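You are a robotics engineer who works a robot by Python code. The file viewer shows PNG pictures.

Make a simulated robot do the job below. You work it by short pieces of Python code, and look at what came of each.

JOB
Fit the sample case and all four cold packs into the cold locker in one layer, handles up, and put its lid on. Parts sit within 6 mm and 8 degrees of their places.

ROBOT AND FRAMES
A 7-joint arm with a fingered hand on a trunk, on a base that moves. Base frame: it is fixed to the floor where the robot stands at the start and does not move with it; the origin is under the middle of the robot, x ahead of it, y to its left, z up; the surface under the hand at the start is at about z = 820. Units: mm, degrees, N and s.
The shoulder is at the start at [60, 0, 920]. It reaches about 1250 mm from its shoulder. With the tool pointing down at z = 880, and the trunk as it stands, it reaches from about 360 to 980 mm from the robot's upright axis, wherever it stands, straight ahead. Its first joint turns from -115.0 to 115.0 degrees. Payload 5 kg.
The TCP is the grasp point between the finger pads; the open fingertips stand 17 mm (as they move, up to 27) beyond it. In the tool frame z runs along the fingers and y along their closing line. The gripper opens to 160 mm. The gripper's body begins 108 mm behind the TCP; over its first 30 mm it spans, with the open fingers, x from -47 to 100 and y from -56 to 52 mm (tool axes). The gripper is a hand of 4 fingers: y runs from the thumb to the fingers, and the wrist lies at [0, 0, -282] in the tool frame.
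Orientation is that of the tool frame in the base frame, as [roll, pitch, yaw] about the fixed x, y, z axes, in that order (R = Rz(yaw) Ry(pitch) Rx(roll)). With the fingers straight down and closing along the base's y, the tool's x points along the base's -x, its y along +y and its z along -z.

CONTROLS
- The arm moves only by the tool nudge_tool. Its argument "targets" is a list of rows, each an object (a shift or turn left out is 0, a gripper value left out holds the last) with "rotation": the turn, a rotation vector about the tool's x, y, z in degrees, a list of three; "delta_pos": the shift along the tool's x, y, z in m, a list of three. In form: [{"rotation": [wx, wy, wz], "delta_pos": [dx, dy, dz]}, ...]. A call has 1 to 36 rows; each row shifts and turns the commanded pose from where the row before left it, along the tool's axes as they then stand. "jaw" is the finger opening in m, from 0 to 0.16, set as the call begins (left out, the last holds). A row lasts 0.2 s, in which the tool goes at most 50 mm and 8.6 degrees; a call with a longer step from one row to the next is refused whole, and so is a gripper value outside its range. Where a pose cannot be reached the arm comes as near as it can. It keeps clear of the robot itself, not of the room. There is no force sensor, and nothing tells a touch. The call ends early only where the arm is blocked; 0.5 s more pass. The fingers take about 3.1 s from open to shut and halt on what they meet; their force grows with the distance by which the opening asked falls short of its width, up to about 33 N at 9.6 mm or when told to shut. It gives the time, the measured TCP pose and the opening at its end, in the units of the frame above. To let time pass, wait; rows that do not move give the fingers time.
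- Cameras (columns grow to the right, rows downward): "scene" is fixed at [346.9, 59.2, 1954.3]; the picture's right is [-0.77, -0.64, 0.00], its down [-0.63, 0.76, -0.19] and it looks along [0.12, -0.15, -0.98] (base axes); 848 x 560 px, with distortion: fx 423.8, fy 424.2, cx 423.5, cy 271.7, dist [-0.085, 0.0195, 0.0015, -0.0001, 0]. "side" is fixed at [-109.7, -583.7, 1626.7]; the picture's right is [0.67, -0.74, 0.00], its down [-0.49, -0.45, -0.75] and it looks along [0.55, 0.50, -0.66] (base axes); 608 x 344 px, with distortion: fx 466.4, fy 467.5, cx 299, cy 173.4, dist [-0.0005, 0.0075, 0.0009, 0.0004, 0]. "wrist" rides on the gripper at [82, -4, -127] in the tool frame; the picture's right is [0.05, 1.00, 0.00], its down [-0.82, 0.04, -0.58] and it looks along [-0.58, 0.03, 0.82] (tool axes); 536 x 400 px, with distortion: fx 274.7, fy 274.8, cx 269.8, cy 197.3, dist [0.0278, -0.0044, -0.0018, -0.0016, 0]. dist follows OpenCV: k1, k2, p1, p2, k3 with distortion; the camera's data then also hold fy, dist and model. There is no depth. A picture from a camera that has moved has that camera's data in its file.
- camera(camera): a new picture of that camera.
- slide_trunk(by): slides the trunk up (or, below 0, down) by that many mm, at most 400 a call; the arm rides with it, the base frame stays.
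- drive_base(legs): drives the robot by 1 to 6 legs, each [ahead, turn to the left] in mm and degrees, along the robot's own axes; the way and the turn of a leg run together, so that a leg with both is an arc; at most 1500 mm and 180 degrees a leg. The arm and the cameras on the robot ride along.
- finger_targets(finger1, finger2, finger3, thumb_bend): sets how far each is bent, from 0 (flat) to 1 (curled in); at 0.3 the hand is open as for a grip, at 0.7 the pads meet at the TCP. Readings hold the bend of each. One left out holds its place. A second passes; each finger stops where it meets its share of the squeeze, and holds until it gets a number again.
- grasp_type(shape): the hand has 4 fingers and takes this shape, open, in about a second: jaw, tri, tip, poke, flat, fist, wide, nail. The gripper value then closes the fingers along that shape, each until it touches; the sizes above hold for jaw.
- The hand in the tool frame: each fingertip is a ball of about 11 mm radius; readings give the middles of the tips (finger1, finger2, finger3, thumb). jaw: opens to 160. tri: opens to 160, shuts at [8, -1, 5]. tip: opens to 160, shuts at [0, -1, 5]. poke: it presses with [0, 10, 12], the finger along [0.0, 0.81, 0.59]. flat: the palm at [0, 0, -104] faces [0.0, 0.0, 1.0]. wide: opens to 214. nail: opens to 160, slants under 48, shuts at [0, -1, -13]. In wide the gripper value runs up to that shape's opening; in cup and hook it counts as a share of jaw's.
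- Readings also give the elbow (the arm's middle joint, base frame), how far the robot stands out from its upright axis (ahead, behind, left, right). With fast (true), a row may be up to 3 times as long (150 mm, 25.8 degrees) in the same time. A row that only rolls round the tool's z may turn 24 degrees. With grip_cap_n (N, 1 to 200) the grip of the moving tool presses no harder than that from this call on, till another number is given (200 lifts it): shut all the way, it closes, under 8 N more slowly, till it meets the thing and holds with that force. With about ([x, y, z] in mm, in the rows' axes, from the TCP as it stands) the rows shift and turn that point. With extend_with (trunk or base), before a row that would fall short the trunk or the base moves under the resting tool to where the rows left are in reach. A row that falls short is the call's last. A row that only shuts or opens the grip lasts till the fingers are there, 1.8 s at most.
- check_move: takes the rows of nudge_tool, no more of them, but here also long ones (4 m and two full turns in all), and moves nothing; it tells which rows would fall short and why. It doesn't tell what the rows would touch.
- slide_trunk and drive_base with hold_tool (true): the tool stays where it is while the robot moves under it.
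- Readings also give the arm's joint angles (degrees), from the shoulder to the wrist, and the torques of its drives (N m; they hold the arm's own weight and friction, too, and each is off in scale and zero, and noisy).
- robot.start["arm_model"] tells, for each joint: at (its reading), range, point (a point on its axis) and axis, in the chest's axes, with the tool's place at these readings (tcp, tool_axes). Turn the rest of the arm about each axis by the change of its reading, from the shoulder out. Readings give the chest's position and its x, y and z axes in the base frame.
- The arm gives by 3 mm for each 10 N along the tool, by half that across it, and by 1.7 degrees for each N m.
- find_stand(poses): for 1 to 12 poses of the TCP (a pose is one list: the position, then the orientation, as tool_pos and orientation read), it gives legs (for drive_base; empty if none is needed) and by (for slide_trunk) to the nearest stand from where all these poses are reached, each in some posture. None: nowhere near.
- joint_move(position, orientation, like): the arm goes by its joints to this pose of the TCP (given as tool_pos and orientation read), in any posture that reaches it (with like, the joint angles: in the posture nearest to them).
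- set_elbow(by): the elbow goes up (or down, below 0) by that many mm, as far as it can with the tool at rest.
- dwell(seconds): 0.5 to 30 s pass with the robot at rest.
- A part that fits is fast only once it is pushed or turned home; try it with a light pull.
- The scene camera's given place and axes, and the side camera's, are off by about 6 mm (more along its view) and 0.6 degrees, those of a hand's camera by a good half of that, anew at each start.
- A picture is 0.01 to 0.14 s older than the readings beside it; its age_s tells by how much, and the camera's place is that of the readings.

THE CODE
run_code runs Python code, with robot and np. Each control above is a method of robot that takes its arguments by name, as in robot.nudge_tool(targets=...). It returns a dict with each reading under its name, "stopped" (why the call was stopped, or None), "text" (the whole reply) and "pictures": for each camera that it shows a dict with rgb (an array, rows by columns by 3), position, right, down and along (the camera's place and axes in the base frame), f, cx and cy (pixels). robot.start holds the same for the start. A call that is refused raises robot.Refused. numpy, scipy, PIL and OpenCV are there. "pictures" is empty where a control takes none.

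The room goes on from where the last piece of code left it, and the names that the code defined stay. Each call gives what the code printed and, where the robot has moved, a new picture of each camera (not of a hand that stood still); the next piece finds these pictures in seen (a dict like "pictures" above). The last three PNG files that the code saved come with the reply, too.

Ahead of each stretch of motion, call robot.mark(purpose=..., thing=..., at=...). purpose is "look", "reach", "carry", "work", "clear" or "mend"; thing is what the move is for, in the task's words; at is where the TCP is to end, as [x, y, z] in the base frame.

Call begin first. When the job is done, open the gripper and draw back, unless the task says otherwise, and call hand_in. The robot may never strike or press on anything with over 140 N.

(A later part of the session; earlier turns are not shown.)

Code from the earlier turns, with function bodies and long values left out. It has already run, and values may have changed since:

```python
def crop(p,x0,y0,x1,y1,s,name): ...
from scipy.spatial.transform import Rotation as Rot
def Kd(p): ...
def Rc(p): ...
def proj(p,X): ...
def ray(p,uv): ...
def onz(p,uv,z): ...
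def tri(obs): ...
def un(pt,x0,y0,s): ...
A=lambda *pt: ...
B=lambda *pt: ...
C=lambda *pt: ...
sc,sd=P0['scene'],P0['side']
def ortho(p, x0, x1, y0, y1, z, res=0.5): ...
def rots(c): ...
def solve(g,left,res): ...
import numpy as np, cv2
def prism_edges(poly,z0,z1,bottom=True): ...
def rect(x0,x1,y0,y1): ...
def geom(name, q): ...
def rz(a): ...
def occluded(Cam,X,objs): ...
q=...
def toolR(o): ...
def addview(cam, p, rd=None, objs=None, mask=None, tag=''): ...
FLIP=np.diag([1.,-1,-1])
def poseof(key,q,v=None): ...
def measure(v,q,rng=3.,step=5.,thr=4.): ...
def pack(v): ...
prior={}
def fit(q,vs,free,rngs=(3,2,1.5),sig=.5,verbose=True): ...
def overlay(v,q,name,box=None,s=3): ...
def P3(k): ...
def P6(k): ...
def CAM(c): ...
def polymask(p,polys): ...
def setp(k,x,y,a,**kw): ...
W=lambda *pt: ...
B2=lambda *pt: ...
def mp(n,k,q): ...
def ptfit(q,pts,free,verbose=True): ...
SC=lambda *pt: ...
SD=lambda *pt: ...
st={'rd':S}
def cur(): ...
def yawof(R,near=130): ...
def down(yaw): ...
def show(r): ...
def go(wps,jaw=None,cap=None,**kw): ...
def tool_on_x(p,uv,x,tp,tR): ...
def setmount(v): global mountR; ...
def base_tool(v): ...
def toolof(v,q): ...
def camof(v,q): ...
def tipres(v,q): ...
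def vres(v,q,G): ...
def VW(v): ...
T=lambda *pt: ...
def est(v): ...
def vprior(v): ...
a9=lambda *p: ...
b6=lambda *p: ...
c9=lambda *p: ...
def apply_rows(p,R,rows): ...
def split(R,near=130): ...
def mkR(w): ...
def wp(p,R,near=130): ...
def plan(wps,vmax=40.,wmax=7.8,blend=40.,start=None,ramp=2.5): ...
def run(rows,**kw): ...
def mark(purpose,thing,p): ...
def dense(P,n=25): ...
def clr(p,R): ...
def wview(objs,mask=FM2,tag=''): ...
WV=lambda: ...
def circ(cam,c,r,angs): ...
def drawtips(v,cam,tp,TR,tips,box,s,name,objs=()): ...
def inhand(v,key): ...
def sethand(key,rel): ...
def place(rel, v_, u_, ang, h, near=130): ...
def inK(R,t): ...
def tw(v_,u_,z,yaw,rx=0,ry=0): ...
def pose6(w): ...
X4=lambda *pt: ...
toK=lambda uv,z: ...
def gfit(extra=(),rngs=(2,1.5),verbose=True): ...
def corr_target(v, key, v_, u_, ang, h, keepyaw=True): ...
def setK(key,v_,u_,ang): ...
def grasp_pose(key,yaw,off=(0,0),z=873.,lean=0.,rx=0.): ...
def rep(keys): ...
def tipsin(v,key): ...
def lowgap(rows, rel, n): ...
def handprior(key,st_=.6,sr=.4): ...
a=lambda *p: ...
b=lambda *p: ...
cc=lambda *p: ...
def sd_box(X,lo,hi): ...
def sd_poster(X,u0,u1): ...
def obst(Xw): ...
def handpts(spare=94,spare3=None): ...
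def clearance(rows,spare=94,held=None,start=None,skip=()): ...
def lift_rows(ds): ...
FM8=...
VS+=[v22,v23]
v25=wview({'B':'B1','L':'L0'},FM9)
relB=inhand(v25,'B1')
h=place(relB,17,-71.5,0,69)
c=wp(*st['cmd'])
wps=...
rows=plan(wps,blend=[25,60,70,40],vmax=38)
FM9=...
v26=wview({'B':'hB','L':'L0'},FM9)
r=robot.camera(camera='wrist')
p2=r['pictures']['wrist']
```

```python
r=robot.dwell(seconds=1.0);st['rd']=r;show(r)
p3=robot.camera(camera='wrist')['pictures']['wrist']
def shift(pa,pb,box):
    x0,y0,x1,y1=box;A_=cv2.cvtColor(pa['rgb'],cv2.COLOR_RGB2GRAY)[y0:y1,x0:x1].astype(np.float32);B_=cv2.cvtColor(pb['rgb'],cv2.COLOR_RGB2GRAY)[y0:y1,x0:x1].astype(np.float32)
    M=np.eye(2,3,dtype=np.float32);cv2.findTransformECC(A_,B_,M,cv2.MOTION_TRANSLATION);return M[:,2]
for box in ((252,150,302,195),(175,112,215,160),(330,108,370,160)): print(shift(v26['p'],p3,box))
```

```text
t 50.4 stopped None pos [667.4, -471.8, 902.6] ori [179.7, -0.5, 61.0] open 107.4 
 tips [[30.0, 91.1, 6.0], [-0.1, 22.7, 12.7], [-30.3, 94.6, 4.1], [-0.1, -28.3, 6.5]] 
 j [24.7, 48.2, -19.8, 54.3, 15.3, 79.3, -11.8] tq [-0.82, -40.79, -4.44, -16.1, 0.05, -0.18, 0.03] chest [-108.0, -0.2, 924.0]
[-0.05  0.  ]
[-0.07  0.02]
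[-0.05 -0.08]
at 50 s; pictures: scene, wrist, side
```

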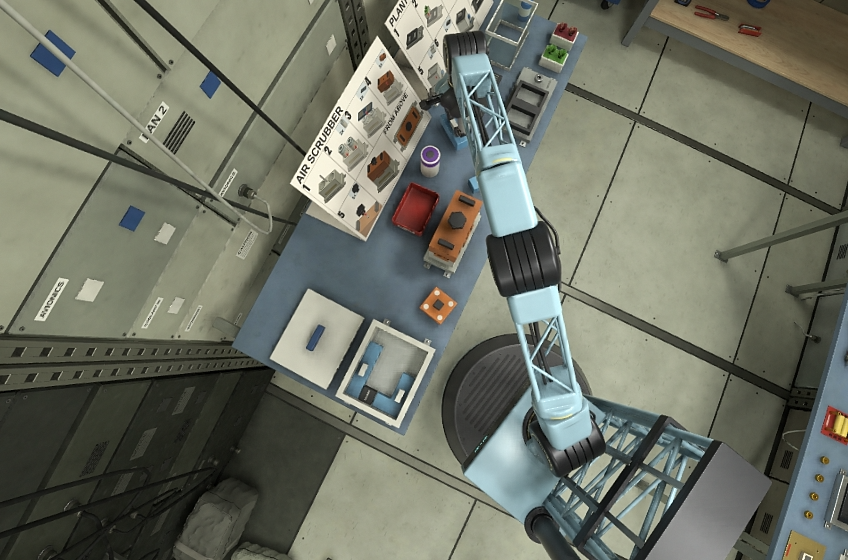

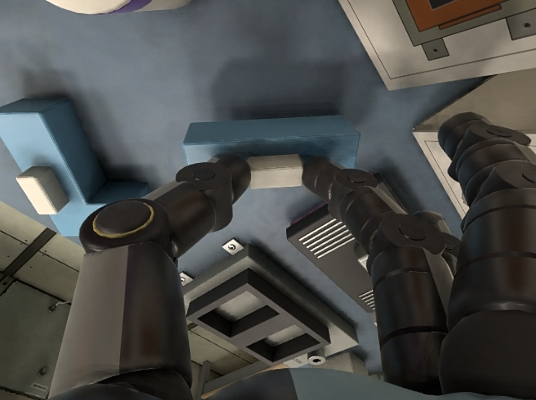

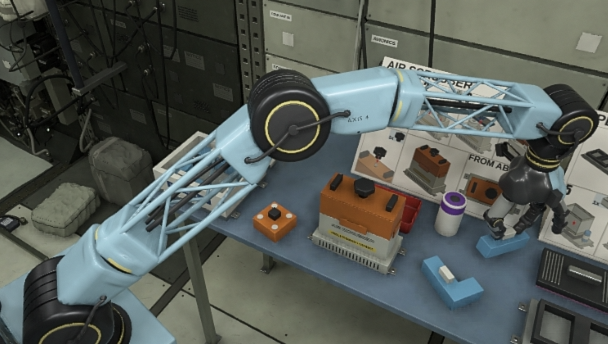

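```python
setp('hB',-1.5,4.6,-85.6,z=-57.5,rx=0.8,ry=4.0)
relB=(FLIP@(rz(q['hB_a'])@Rot.from_rotvec(np.radians([q['hB_rx'],q['hB_ry'],0])).as_matrix()),FLIP@np.array([q['hB_x'],q['hB_y'],q['hB_z']]))
h=place(relB,16.5,-71.5,0,72);print(h)
c=wp(*st['cmd'])
wps=[np.r_[c[0]-8,c[1]+6,965,c[3]+1,0,0],np.r_[625,-375,1060,68,h[4:]*.4],np.r_[555,-150,1075,82,h[4:]*.7],np.r_[h[0]+18,h[1]-35,1005,h[3]-3,h[4:]],h]
rows=plan(wps,blend=[35,70,80,35],vmax=34,ramp=3.5);print(len(rows),clearance(rows,held=('B',relB)))
ck=robot.check_move(targets=rows)['text'];print(ck)
cl=clearance(rows,held=('B',relB))
if ck.startswith('every') and cl['held scrub'][0]>15 and cl['held locker'][0]>7:
    mark('carry','short cold pack',place(relB,18,-72,0,0));r=run(rows)
```

```text
[412.93  91.32 964.65  99.21  -4.05  -0.49]
25 {'poster': (17, 0), 'scrub': (54, 13), 'can': (53, 0), 'cover': (41, 0), 'locker': (52, 24), 'held poster': (37, 0), 'held scrub': (12, 13), 'held can': (33, 4), 'held cover': (39, 0), 'held locker': (13, 24)}
every row is in reach
fingertips at the last pose, as now bent (base frame): [[499.0, 136.0, 966.0], [437.0, 96.0, 954.0], [511.0, 77.0, 969.0], [387.0, 88.0, 956.0]]
at 50 s; pictures: scene, wrist, side
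```

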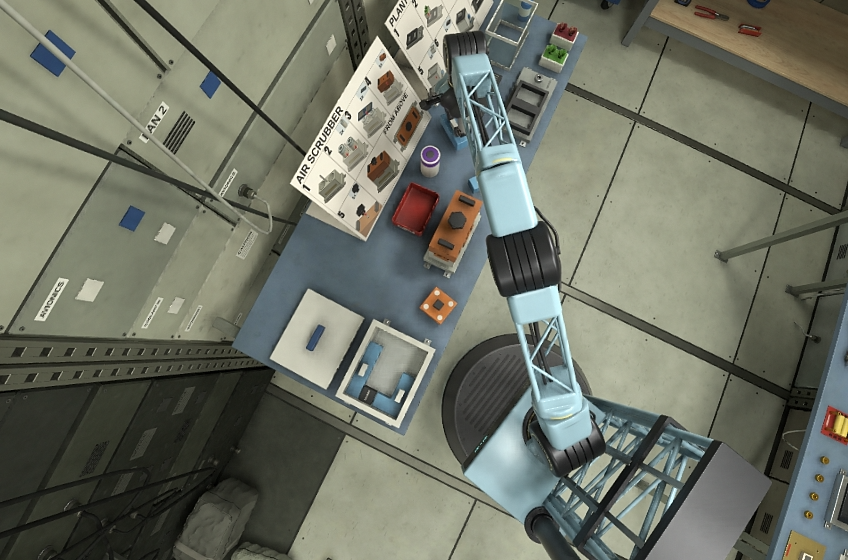

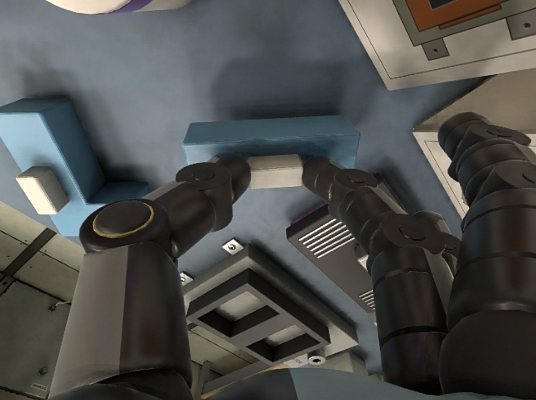

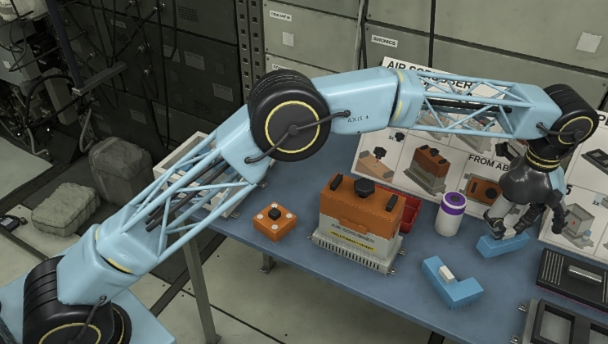

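```python
wps=[np.r_[c[0]-8,c[1]+6,965,c[3]+1,0,0],np.r_[632,-375,1060,68,h[4:]*.4],np.r_[578,-140,1075,82,h[4:]*.7],np.r_[h[0]+18,h[1]-35,1005,h[3]-3,h[4:]],h]
rows=plan(wps,blend=[35,70,80,35],vmax=34,ramp=3.5);cl=clearance(rows,held=('B',relB));print(len(rows),cl)
ck=robot.check_move(targets=rows)['text'];print(ck)
if ck.startswith('every') and cl['held scrub'][0]>15 and cl['held locker'][0]>7:
    mark('carry','short cold pack',place(relB,18,-72,0,0));r=run(rows)
```

```text
25 {'poster': (17, 0), 'can': (53, 0), 'cover': (41, 0), 'locker': (52, 24), 'held poster': (37, 0), 'held scrub': (27, 15), 'held can': (32, 4), 'held cover': (39, 0), 'held locker': (13, 24)}
every row is in reach
fingertips at the last pose, as now bent (base frame): [[499.0, 136.0, 966.0], [437.0, 96.0, 954.0], [511.0, 77.0, 969.0], [386.0, 88.0, 956.0]]
t 55.8 stopped None pos [413.2, 90.6, 964.7] ori [175.9, 0.4, 98.8] open 107.4 
 tips [[30.0, 91.1, 6.0], [-0.1, 22.7, 12.7], [-30.3, 94.6, 4.1], [-0.1, -28.3, 6.5]] 
 j [-14.2, -2.2, -2.7, 120.4, -0.8, 57.7, 3.2] tq [-0.67, -13.79, -1.0, -16.0, 0.01, -0.33, 0.0] chest [-108.1, -0.0, 924.5]
 cmd [412.93  91.32 964.65  99.21  -4.05  -0.49] err [ 0.27 -0.72  0.05] [ 0.1  -0.04 -0.4 ]
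at 56 s; pictures: scene, wrist, side
```

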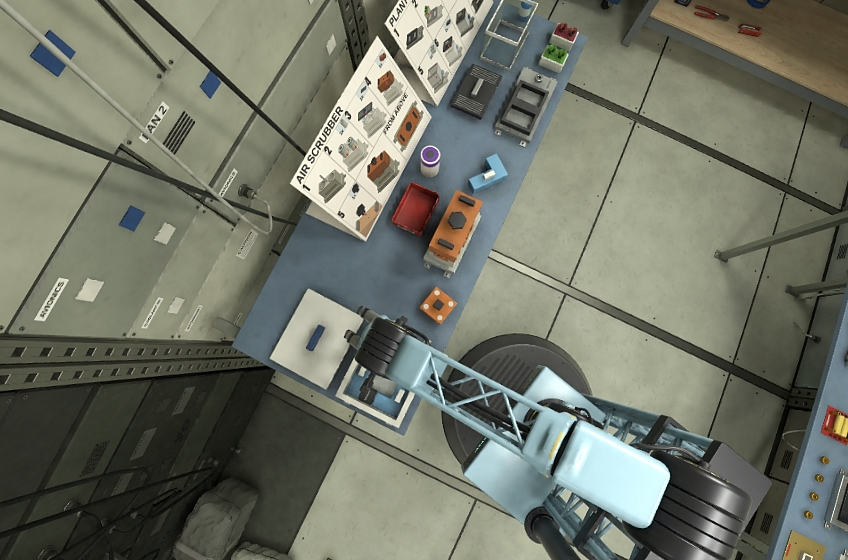

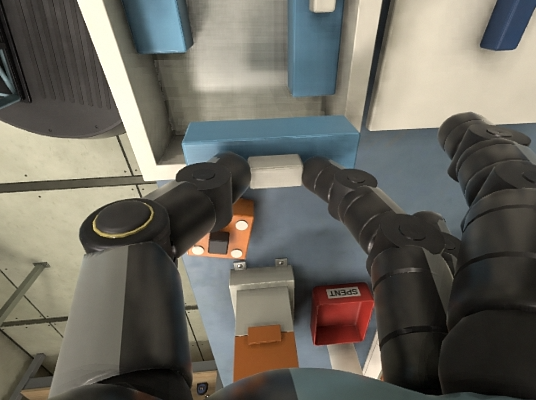

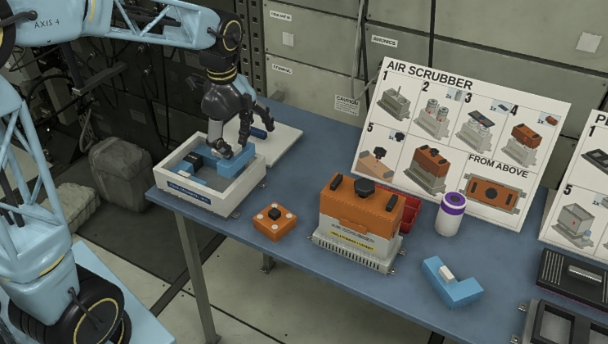

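```python
setK('pJ',-55.3,36.0,-90.2)
v27=wview({'B':'hB','K':'K0','A':'pA','J':'pJ','D':'D0','O':'O0'},FM9)
v28=addview('side',seen['side'],st['rd'],{'B':'hB','K':'K0','A':'pA','J':'pJ','O':'O0','L':'L0'},polymask(sd,[[(200,70),(275,70),(277,135),(250,148),(240,148),(232,160),(205,148)]]));v28['link']=v27
prior['hB_rx']=(0.5,1.5)
fit(q,[v27],VW(v27)+P3('pJ'),rngs=(3,2))
fit(q,[v27,v28],VW(v27)+P6('hB')+P3('pJ'),rngs=(2,1.5))
print('B',inK(*poseof('hB',q,v27)),'J',inK(*poseof('pJ',q)),tipsin(v27,'hB'))
overlay(v27,q,'a.png',(70,0,400,210),5);overlay(v28,q,'b.png',(170,120,280,200),12)
crop(seen['wrist'],160,100,400,220,6,'c.png')
```

```text
views [(27, 'wrist', 492, 0.23)]
pJ_x=317.40(0.4), pJ_y=176.27(0.2), pJ_a=-75.95(0.6)
views [(27, 'wrist', 480, 0.2), (28, 'side', 176, 0.15)]
hB_x=-0.78(0.1), hB_y=5.79(0.2), hB_a=-86.36(0.2), hB_z=-57.18(0.3), hB_rx=1.59(0.2), hB_ry=5.23(0.4), pJ_x=317.54(0.4), pJ_y=176.38(0.2), pJ_a=-76.11(0.5)
B [ 15.79 -70.94  70.64  -1.15   0.77   1.54] J [-55.51  35.57  -0.   -89.72   0.     0.  ] [[ 24.31   0.14  46.9 ]
 [-26.94   3.49  48.35]]
at 56 s; pictures: a.png, b.png, c.png
```

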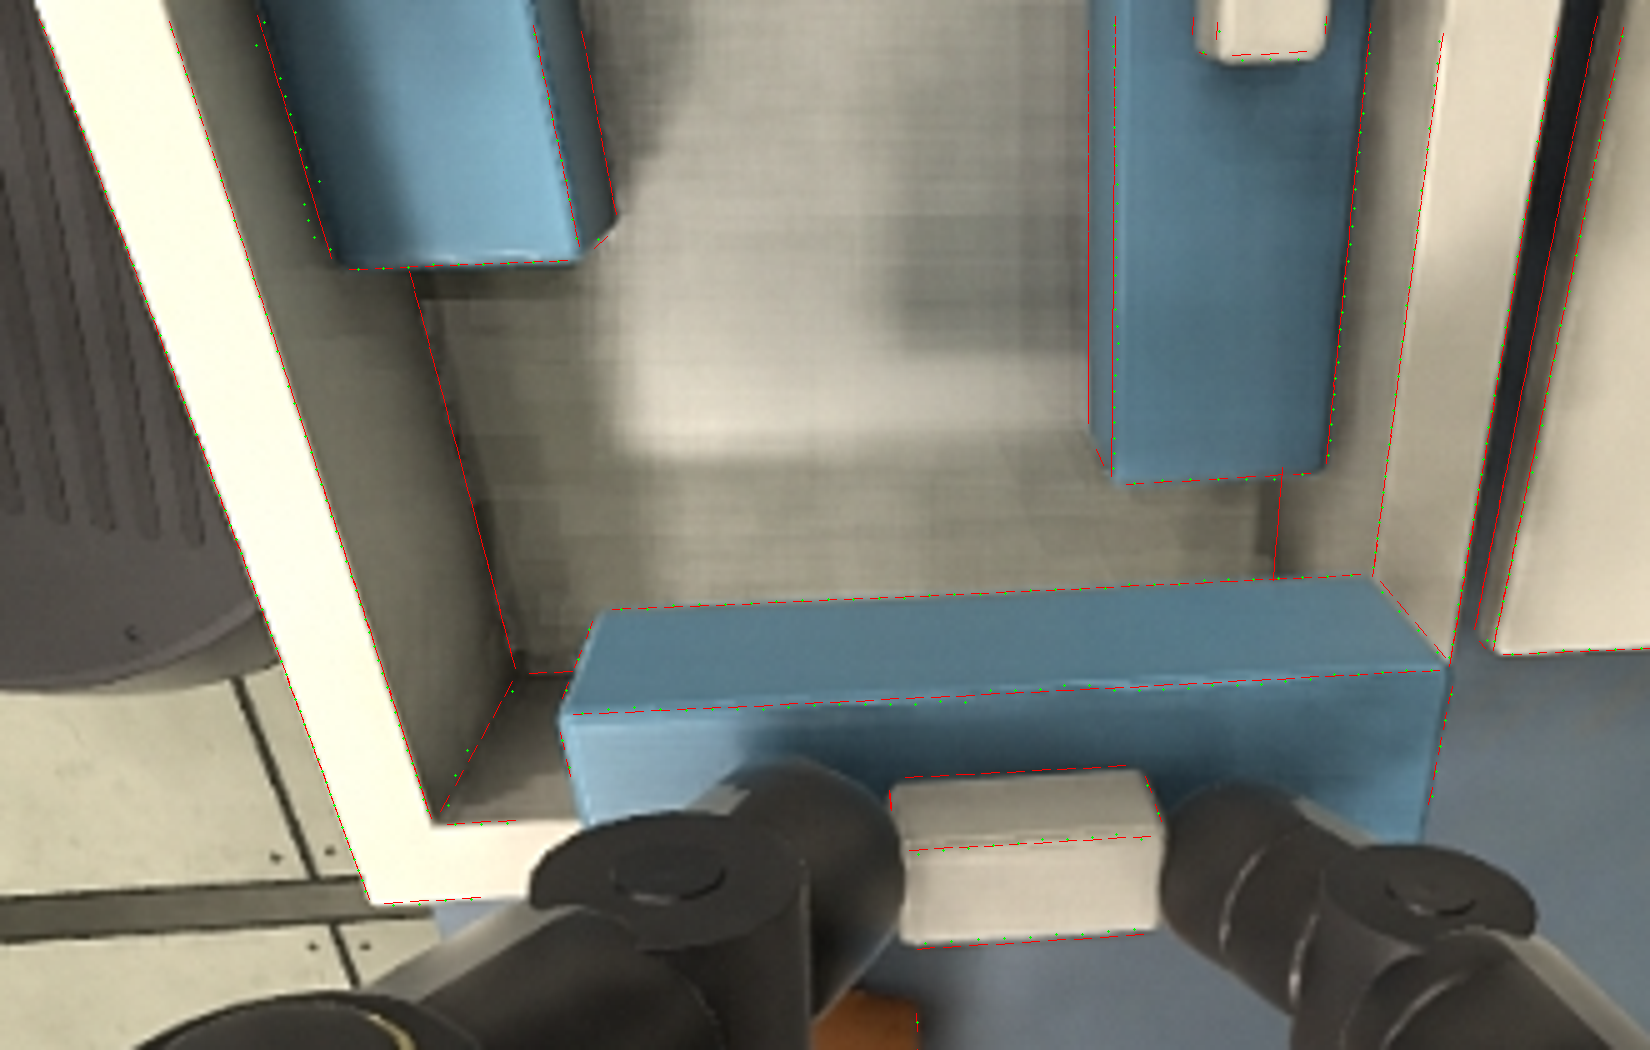

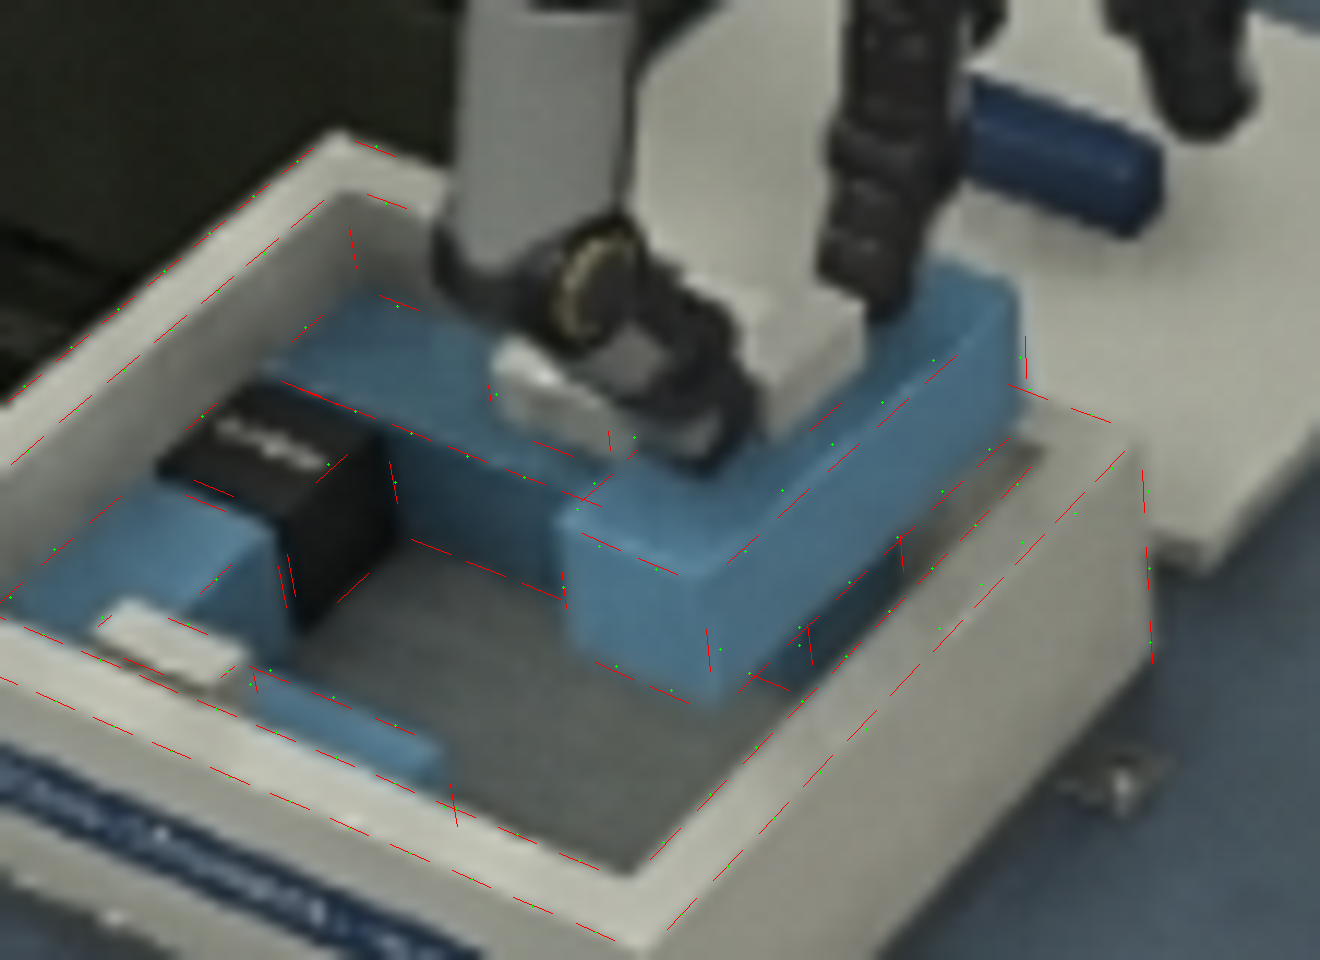

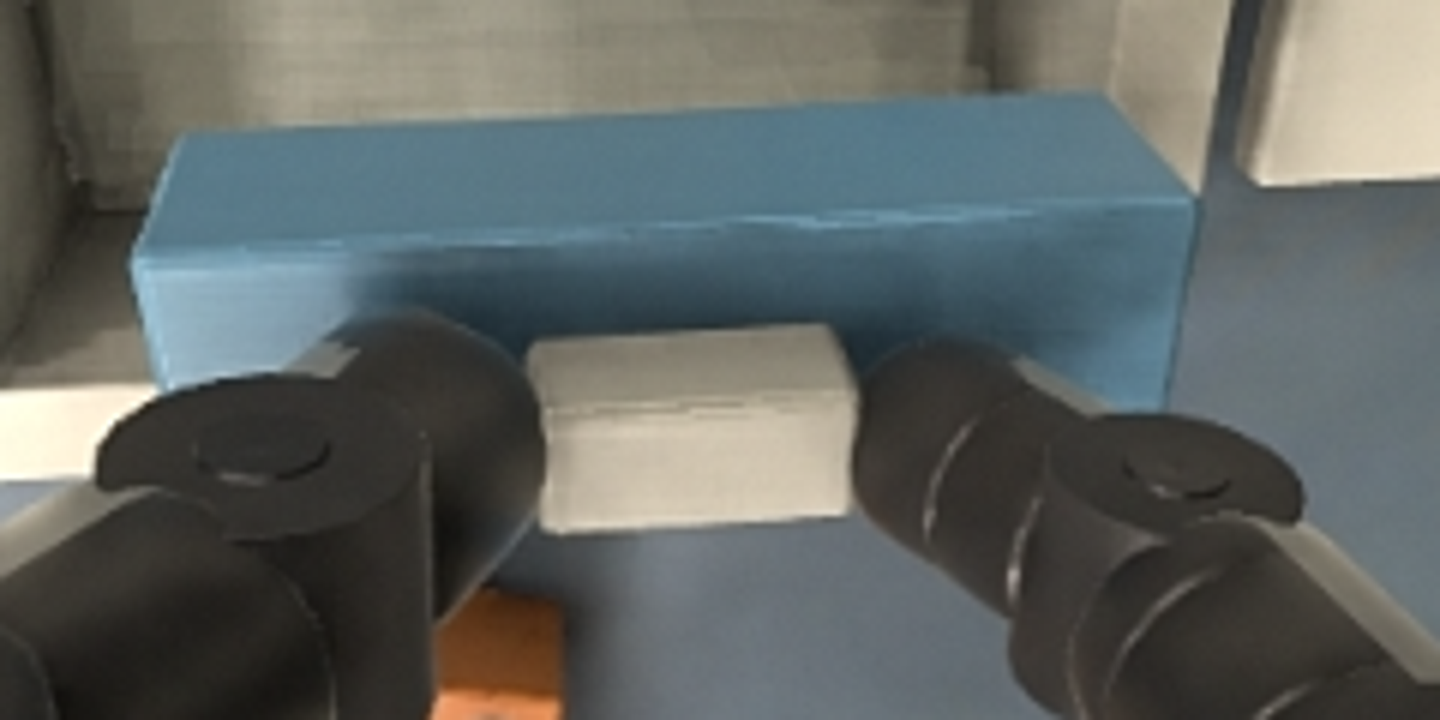

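```python
VS+=[v27,v28];handprior('hB',2,1.5);gfit(verbose=False)
print('B',inK(*poseof('hB',q,v27)),'J',inK(*poseof('pJ',q)),'A',inK(*poseof('pA',q)));rep(['Kv','Ku','Kf','zt','cell','gap']+P3('K0')+P6('hB'))
t1=corr_target(v27,'hB',16.8,-71.0,0,36);c=wp(*st['cmd']);print(c,t1)
r=go([np.r_[t1[:2],c[2]-6,t1[3:]],t1],vmax=10,wmax=2,blend=3)
```

```text
B [ 15.66 -70.65  71.02  -1.13   0.84   1.27] J [-55.28  35.71   0.   -90.05   0.     0.  ] A [54.3  19.11  0.   90.38  0.    0.  ]
{'Kv': 144.94, 'Ku': 181.06, 'Kf': 14.06, 'zt': 820.99, 'cell': 35.92, 'gap': 1.86, 'K0_x': 379.79, 'K0_y': 154.76, 'K0_a': 13.65, 'hB_x': -0.68, 'hB_y': 5.77, 'hB_a': -86.32, 'hB_z': -57.16, 'hB_rx': 1.62, 'hB_ry': 5.21}
[412.93  91.32 964.65  99.21  -4.05  -0.49] [412.66  91.8  929.63 100.37  -5.37  -1.25]
6 rows
t 57.3 stopped None pos [414.4, 92.8, 929.9] ori [174.5, 1.0, 99.7] open 107.4 
 tips [[30.0, 91.1, 6.0], [-0.1, 22.7, 12.7], [-30.3, 94.6, 4.1], [-0.1, -28.3, 6.5]] 
 j [-14.3, -0.9, -2.4, 123.9, -1.6, 51.7, 3.2] tq [-1.25, -14.23, -0.36, -15.0, -0.1, -0.36, 0.1] chest [-108.0, -0.0, 924.5]
 cmd [412.66  91.8  929.63 100.37  -5.37  -1.25] err [1.74 1.   0.27] [ 0.27 -0.08 -0.61]
at 57 s; pictures: scene, wrist, side
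```

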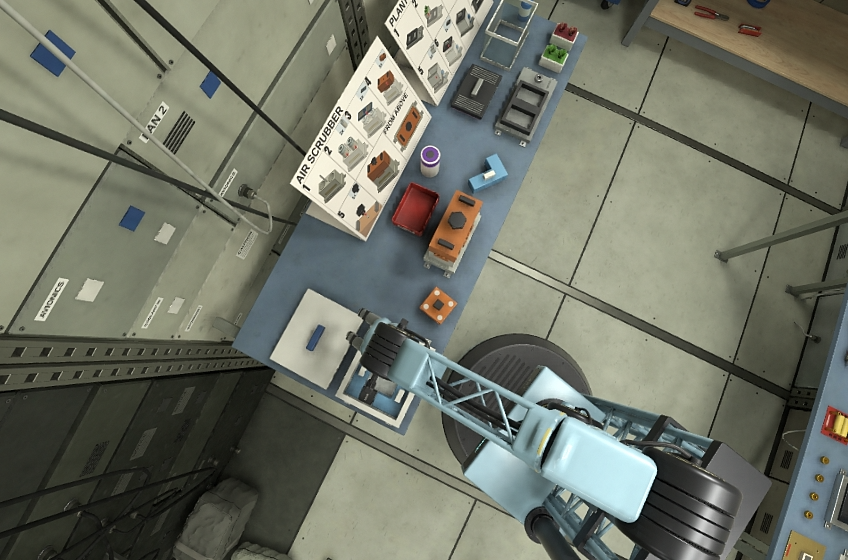

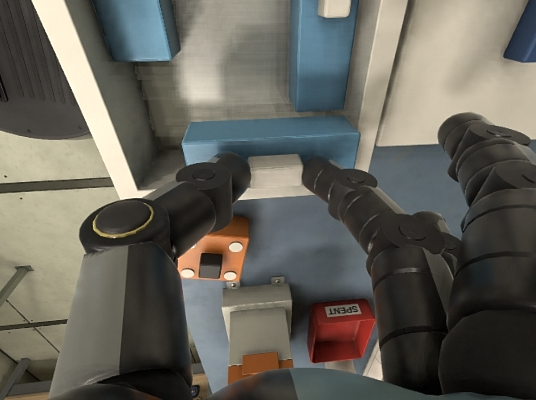

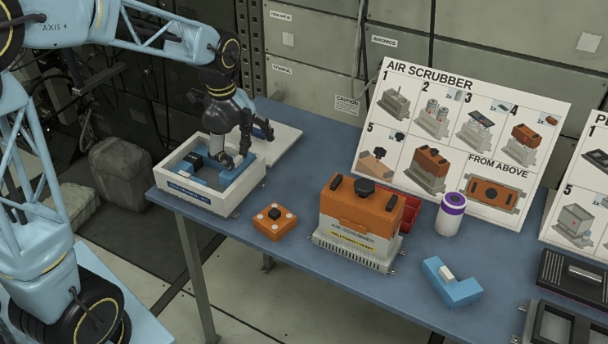

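```python
v29=wview({'B':'hB','K':'K0','A':'pA','J':'pJ','D':'D0','O':'O0'},FM9)
fit(q,[v29],VW(v29),rngs=(3,2));VS.append(v29);gfit(verbose=False)
print('B',inK(*poseof('hB',q,v29)),'J',inK(*poseof('pJ',q)),'A',inK(*poseof('pA',q)),est(v29)[0]-st['cmd'][0]);rep(P6('hB')+P3('O0'))
overlay(v29,q,'a.png',(70,0,400,290),4)
```

```text
views [(29, 'wrist', 565, 0.19)]

B [ 18.45 -70.45  36.67  -0.23   0.27  -0.02] J [-55.21  35.79   0.   -90.08   0.     0.  ] A [54.38 19.08  0.   90.43  0.    0.  ] [ 1.86  0.73 -0.56]
{'hB_x': -0.67, 'hB_y': 5.78, 'hB_a': -86.4, 'hB_z': -57.17, 'hB_rx': 1.77, 'hB_ry': 5.2, 'O0_x': 385.93, 'O0_y': -59.91, 'O0_a': 0.87}
at 57 s; pictures: a.png
```

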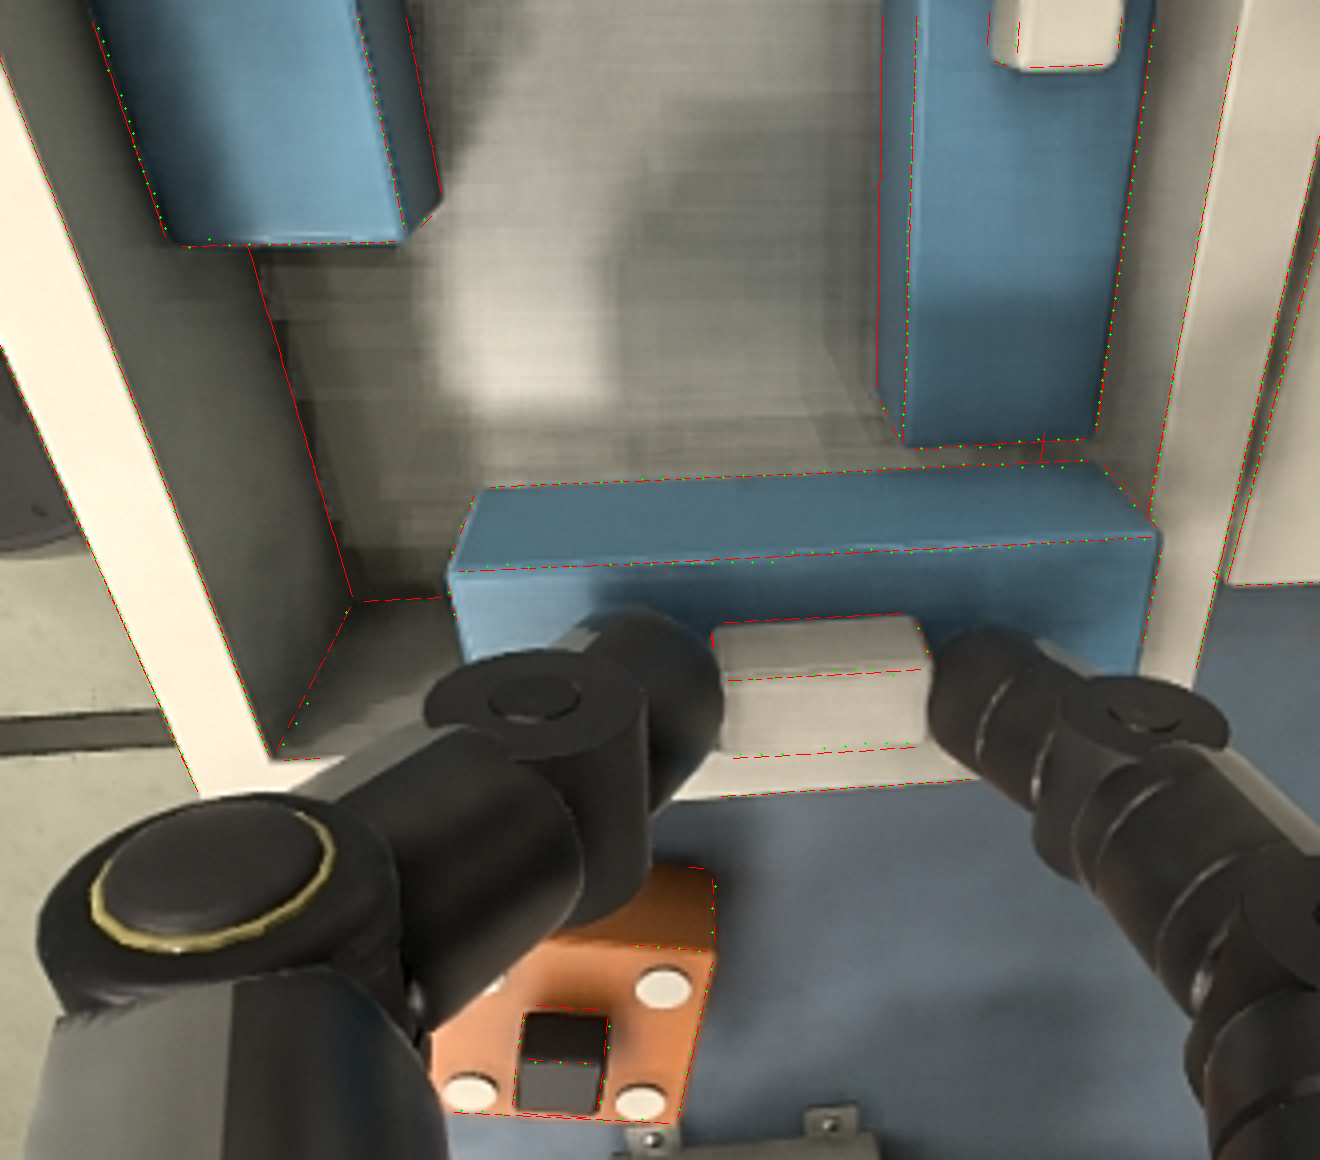

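```python
ta=corr_target(v29,'hB',17.6,-71.9,0,34.5);tb=corr_target(v29,'hB',17.6,-72.2,0,5);t2=corr_target(v29,'hB',18.8,-74.0,0,-1.5);print(t2)
r=go([ta,tb,t2],vmax=8,blend=2)
```

```text
[413.78  88.71 891.45 100.61  -5.37  -1.53]
7 rows
t 58.9 stopped None pos [415.5, 90.9, 892.6] ori [174.4, 1.4, 100.3] open 107.3 
 tips [[30.0, 91.1, 6.0], [-0.1, 22.7, 12.7], [-30.3, 94.6, 4.1], [-0.1, -28.3, 6.5]] 
 j [-14.1, 1.3, -2.3, 126.7, -2.2, 46.5, 3.0] tq [-0.63, -14.91, -0.35, -13.91, 0.0, -0.22, -0.02] chest [-108.1, -0.0, 924.5]
 cmd [413.78  88.71 891.45 100.61  -5.37  -1.53] err [1.72 2.19 1.15] [ 0.17 -0.21 -0.24]
at 59 s; pictures: scene, wrist, side
```

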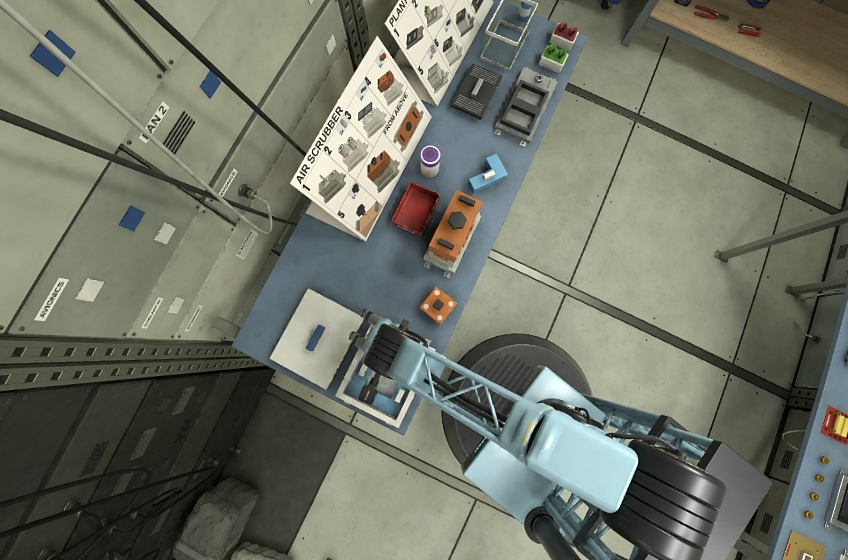

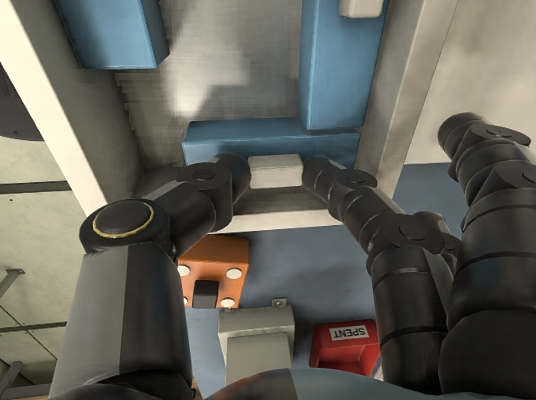

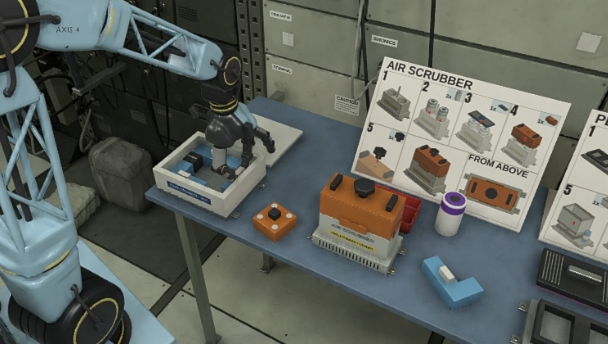

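```python
v30=wview({'B':'hB2','K':'K0','A':'pA','J':'pJ','O':'O0'},FM9)
for k in ('x','y','z','a','rx','ry'): q['hB2_'+k]=q['hB_'+k]
handprior('hB2',.5,1.)
fit(q,[v30],VW(v30)+P6('hB2'),rngs=(3,2,1.5))
print('B',inK(*poseof('hB2',q,v30)),est(v30)[0]-st['cmd'][0])
print([shift(v29['p'],v30['p'],box) for box in ((252,150,302,195),)])
overlay(v30,q,'a.png',(70,0,400,260),4)
```

```text
views [(30, 'wrist', 547, 0.21)]
hB2_x=-0.22(0.1), hB2_y=5.53(0.2), hB2_a=-86.23(0.2), hB2_z=-57.13(0.3), hB2_rx=1.00(0.2), hB2_ry=4.48(0.5)
B [ 18.57 -72.98   0.21   0.42  -0.9   -0.83] [1.09 1.26 1.1 ]
[array([-1.43, -8.75], dtype=float32)]
at 59 s; pictures: a.png
```

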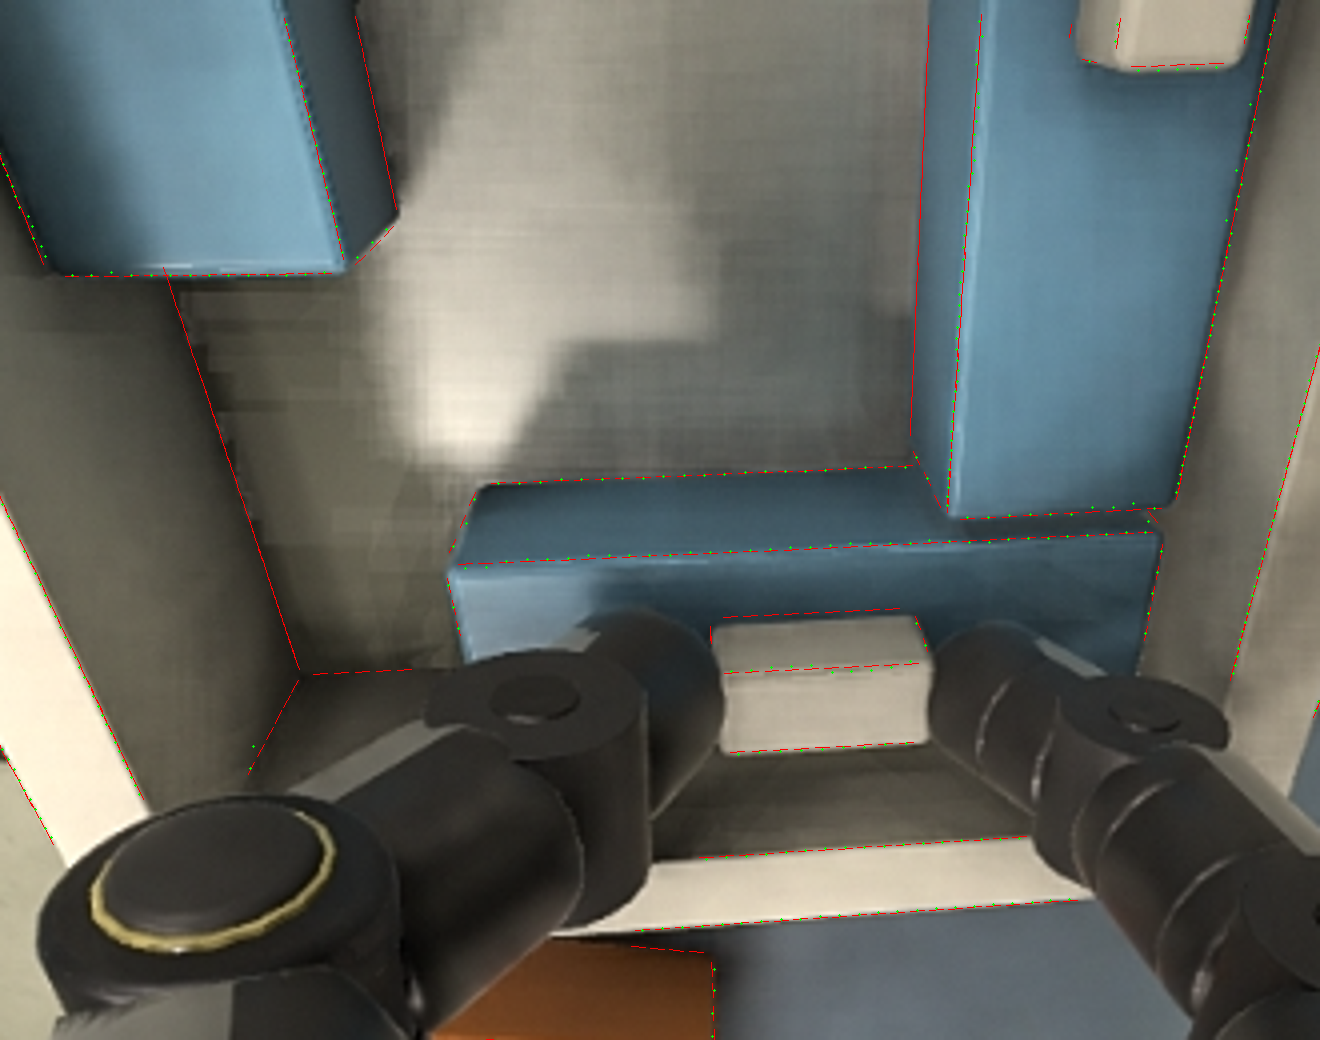

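```python
mark('clear','short cold pack',wp(*st['cmd'])+np.array([0,0,60,0,0,0]))
r=robot.finger_targets(finger2=0.605,thumb_bend=0.588);st['rd']=r;show(r);print(r['bend'])
```

```text
t 60.1 stopped None pos [415.4, 90.9, 892.6] ori [174.4, 1.6, 100.3] open 116.3 
 tips [[30.0, 91.1, 6.0], [-0.7, 30.1, 8.2], [-30.3, 94.6, 4.1], [-0.2, -37.1, 3.7]] 
 j [-14.2, 1.2, -2.3, 126.7, -2.2, 46.4, 3.1] tq [-0.69, -14.89, -0.22, -13.84, -0.13, -0.4, 0.04] chest [-108.1, -0.0, 924.5]
[0.3, 0.59, 0.27, 0.58]
at 60 s; pictures: scene, wrist, side
```

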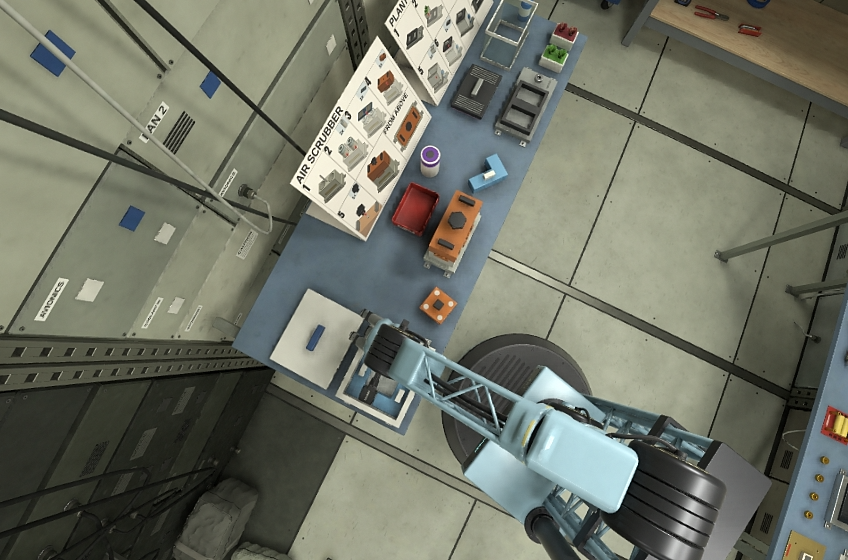

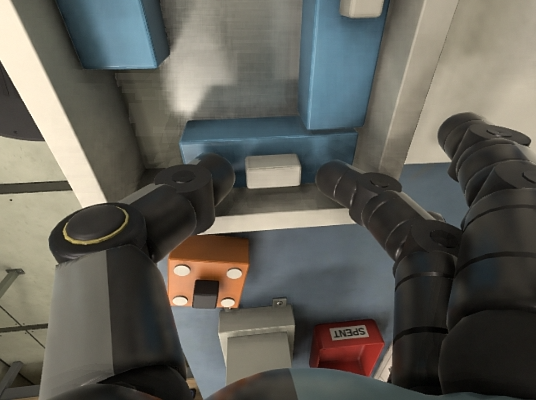

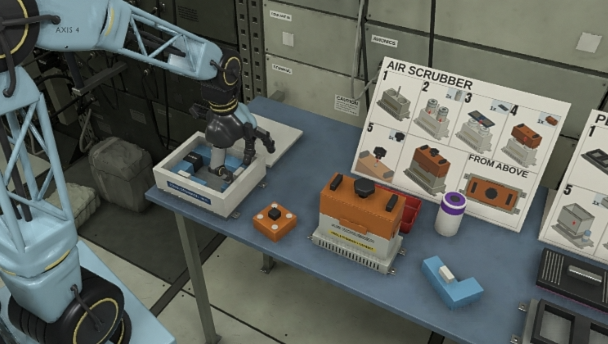

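```python
setK('pB',17,-73,0)
v31=wview({'B':'pB','K':'K0','A':'pA','J':'pJ','O':'O0'},FM8);v31['use']=('b',)
fit(q,[v31],VW(v31)+P3('pB'),rngs=(3,2,1.5));VS.append(v31);gfit(verbose=False)
def room():
    out={}
    for n in 'AJBLO':
        if 'p'+n+'_x' not in q: continue
        R,t=poseof('p'+n,q);RK,tK=poseof('K0',q);E=np.array([e[0] for e in geom(n,q)[0] if e[2]=='t'],float)
        print(n,inK(R,t)[[0,1,3]],((E@R.T+t-tK)@RK)[:,:2].round(1).tolist())
    print('walls',q['Kv']/2,q['Ku']/2,'sensor',q['Gx']-q['Gw']/2,q['Gx']+q['Gw']/2,q['Gy']-q['Gw']/2)
room();print(tipsin(v31,'pB'))
overlay(v31,q,'a.png',(70,0,400,260),4)
```

```text
views [(31, 'wrist', 626, 0.23)]
pB_x=413.08(0.1), pB_y=88.42(0.1), pB_a=13.77(0.1)
A [54.35 19.07 90.41] [[71.9, -51.7], [70.9, 90.0], [36.8, 89.8], [37.8, -51.9]]
J [-55.19  35.8  -90.05] [[-72.2, 88.7], [-72.3, -17.1], [-38.2, -17.1], [-38.1, 54.6], [-2.2, 54.6], [-2.2, 88.7]]
B [ 16.66 -72.29   0.14] [[-36.2, -89.5], [69.6, -89.2], [69.5, -55.1], [-36.3, -55.4]]
walls 72.54168635562071 90.53071443837054 sensor 0.8356075918407022 35.5932509704523 54.83946230973446
[[ 32.56  -1.5   52.5 ]
 [-34.61   3.08  50.55]]
at 60 s; pictures: a.png
```

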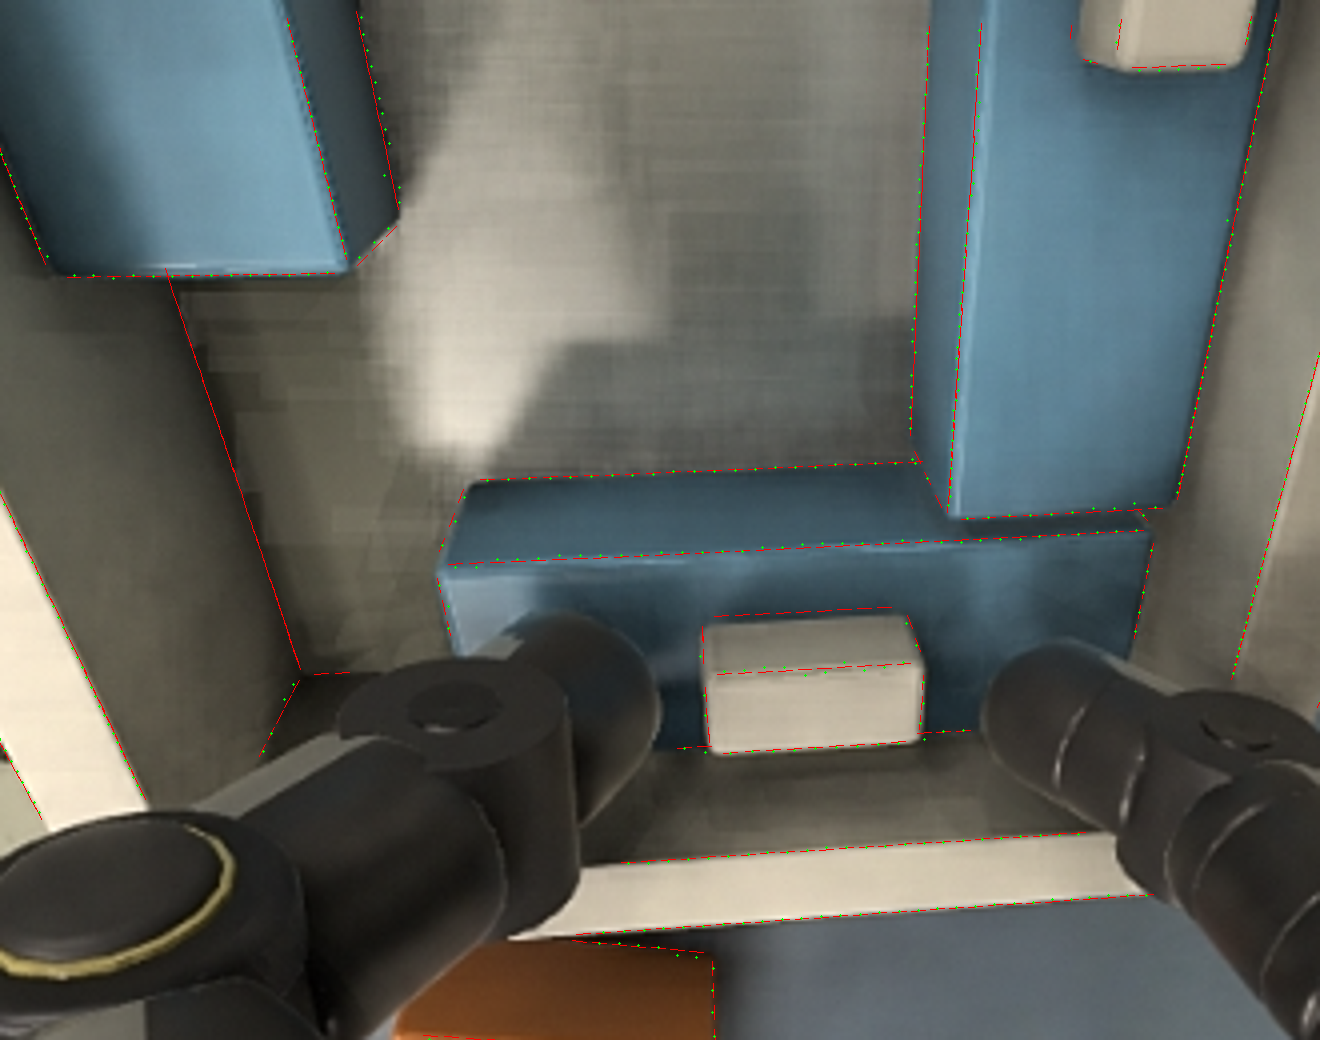

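```python
mark('work','short cold pack',wp(*st['cmd']))
r=robot.finger_targets(thumb_bend=0.634);st['rd']=r;show(r);print(r['bend'])
```

```text
t 61.4 stopped None pos [414.6, 90.9, 892.3] ori [174.4, 1.5, 100.3] open 105.4 
 tips [[30.0, 91.1, 6.0], [0.6, 30.2, 7.0], [-30.3, 94.6, 4.1], [0.2, -25.5, 3.0]] 
 j [-14.2, 1.2, -2.3, 126.8, -2.2, 46.4, 3.0] tq [0.18, -14.46, -0.63, -15.17, -0.01, -0.8, -0.01] chest [-108.2, -0.0, 924.5]
[0.3, 0.6, 0.27, 0.63]
at 61 s; pictures: scene, wrist, side
```

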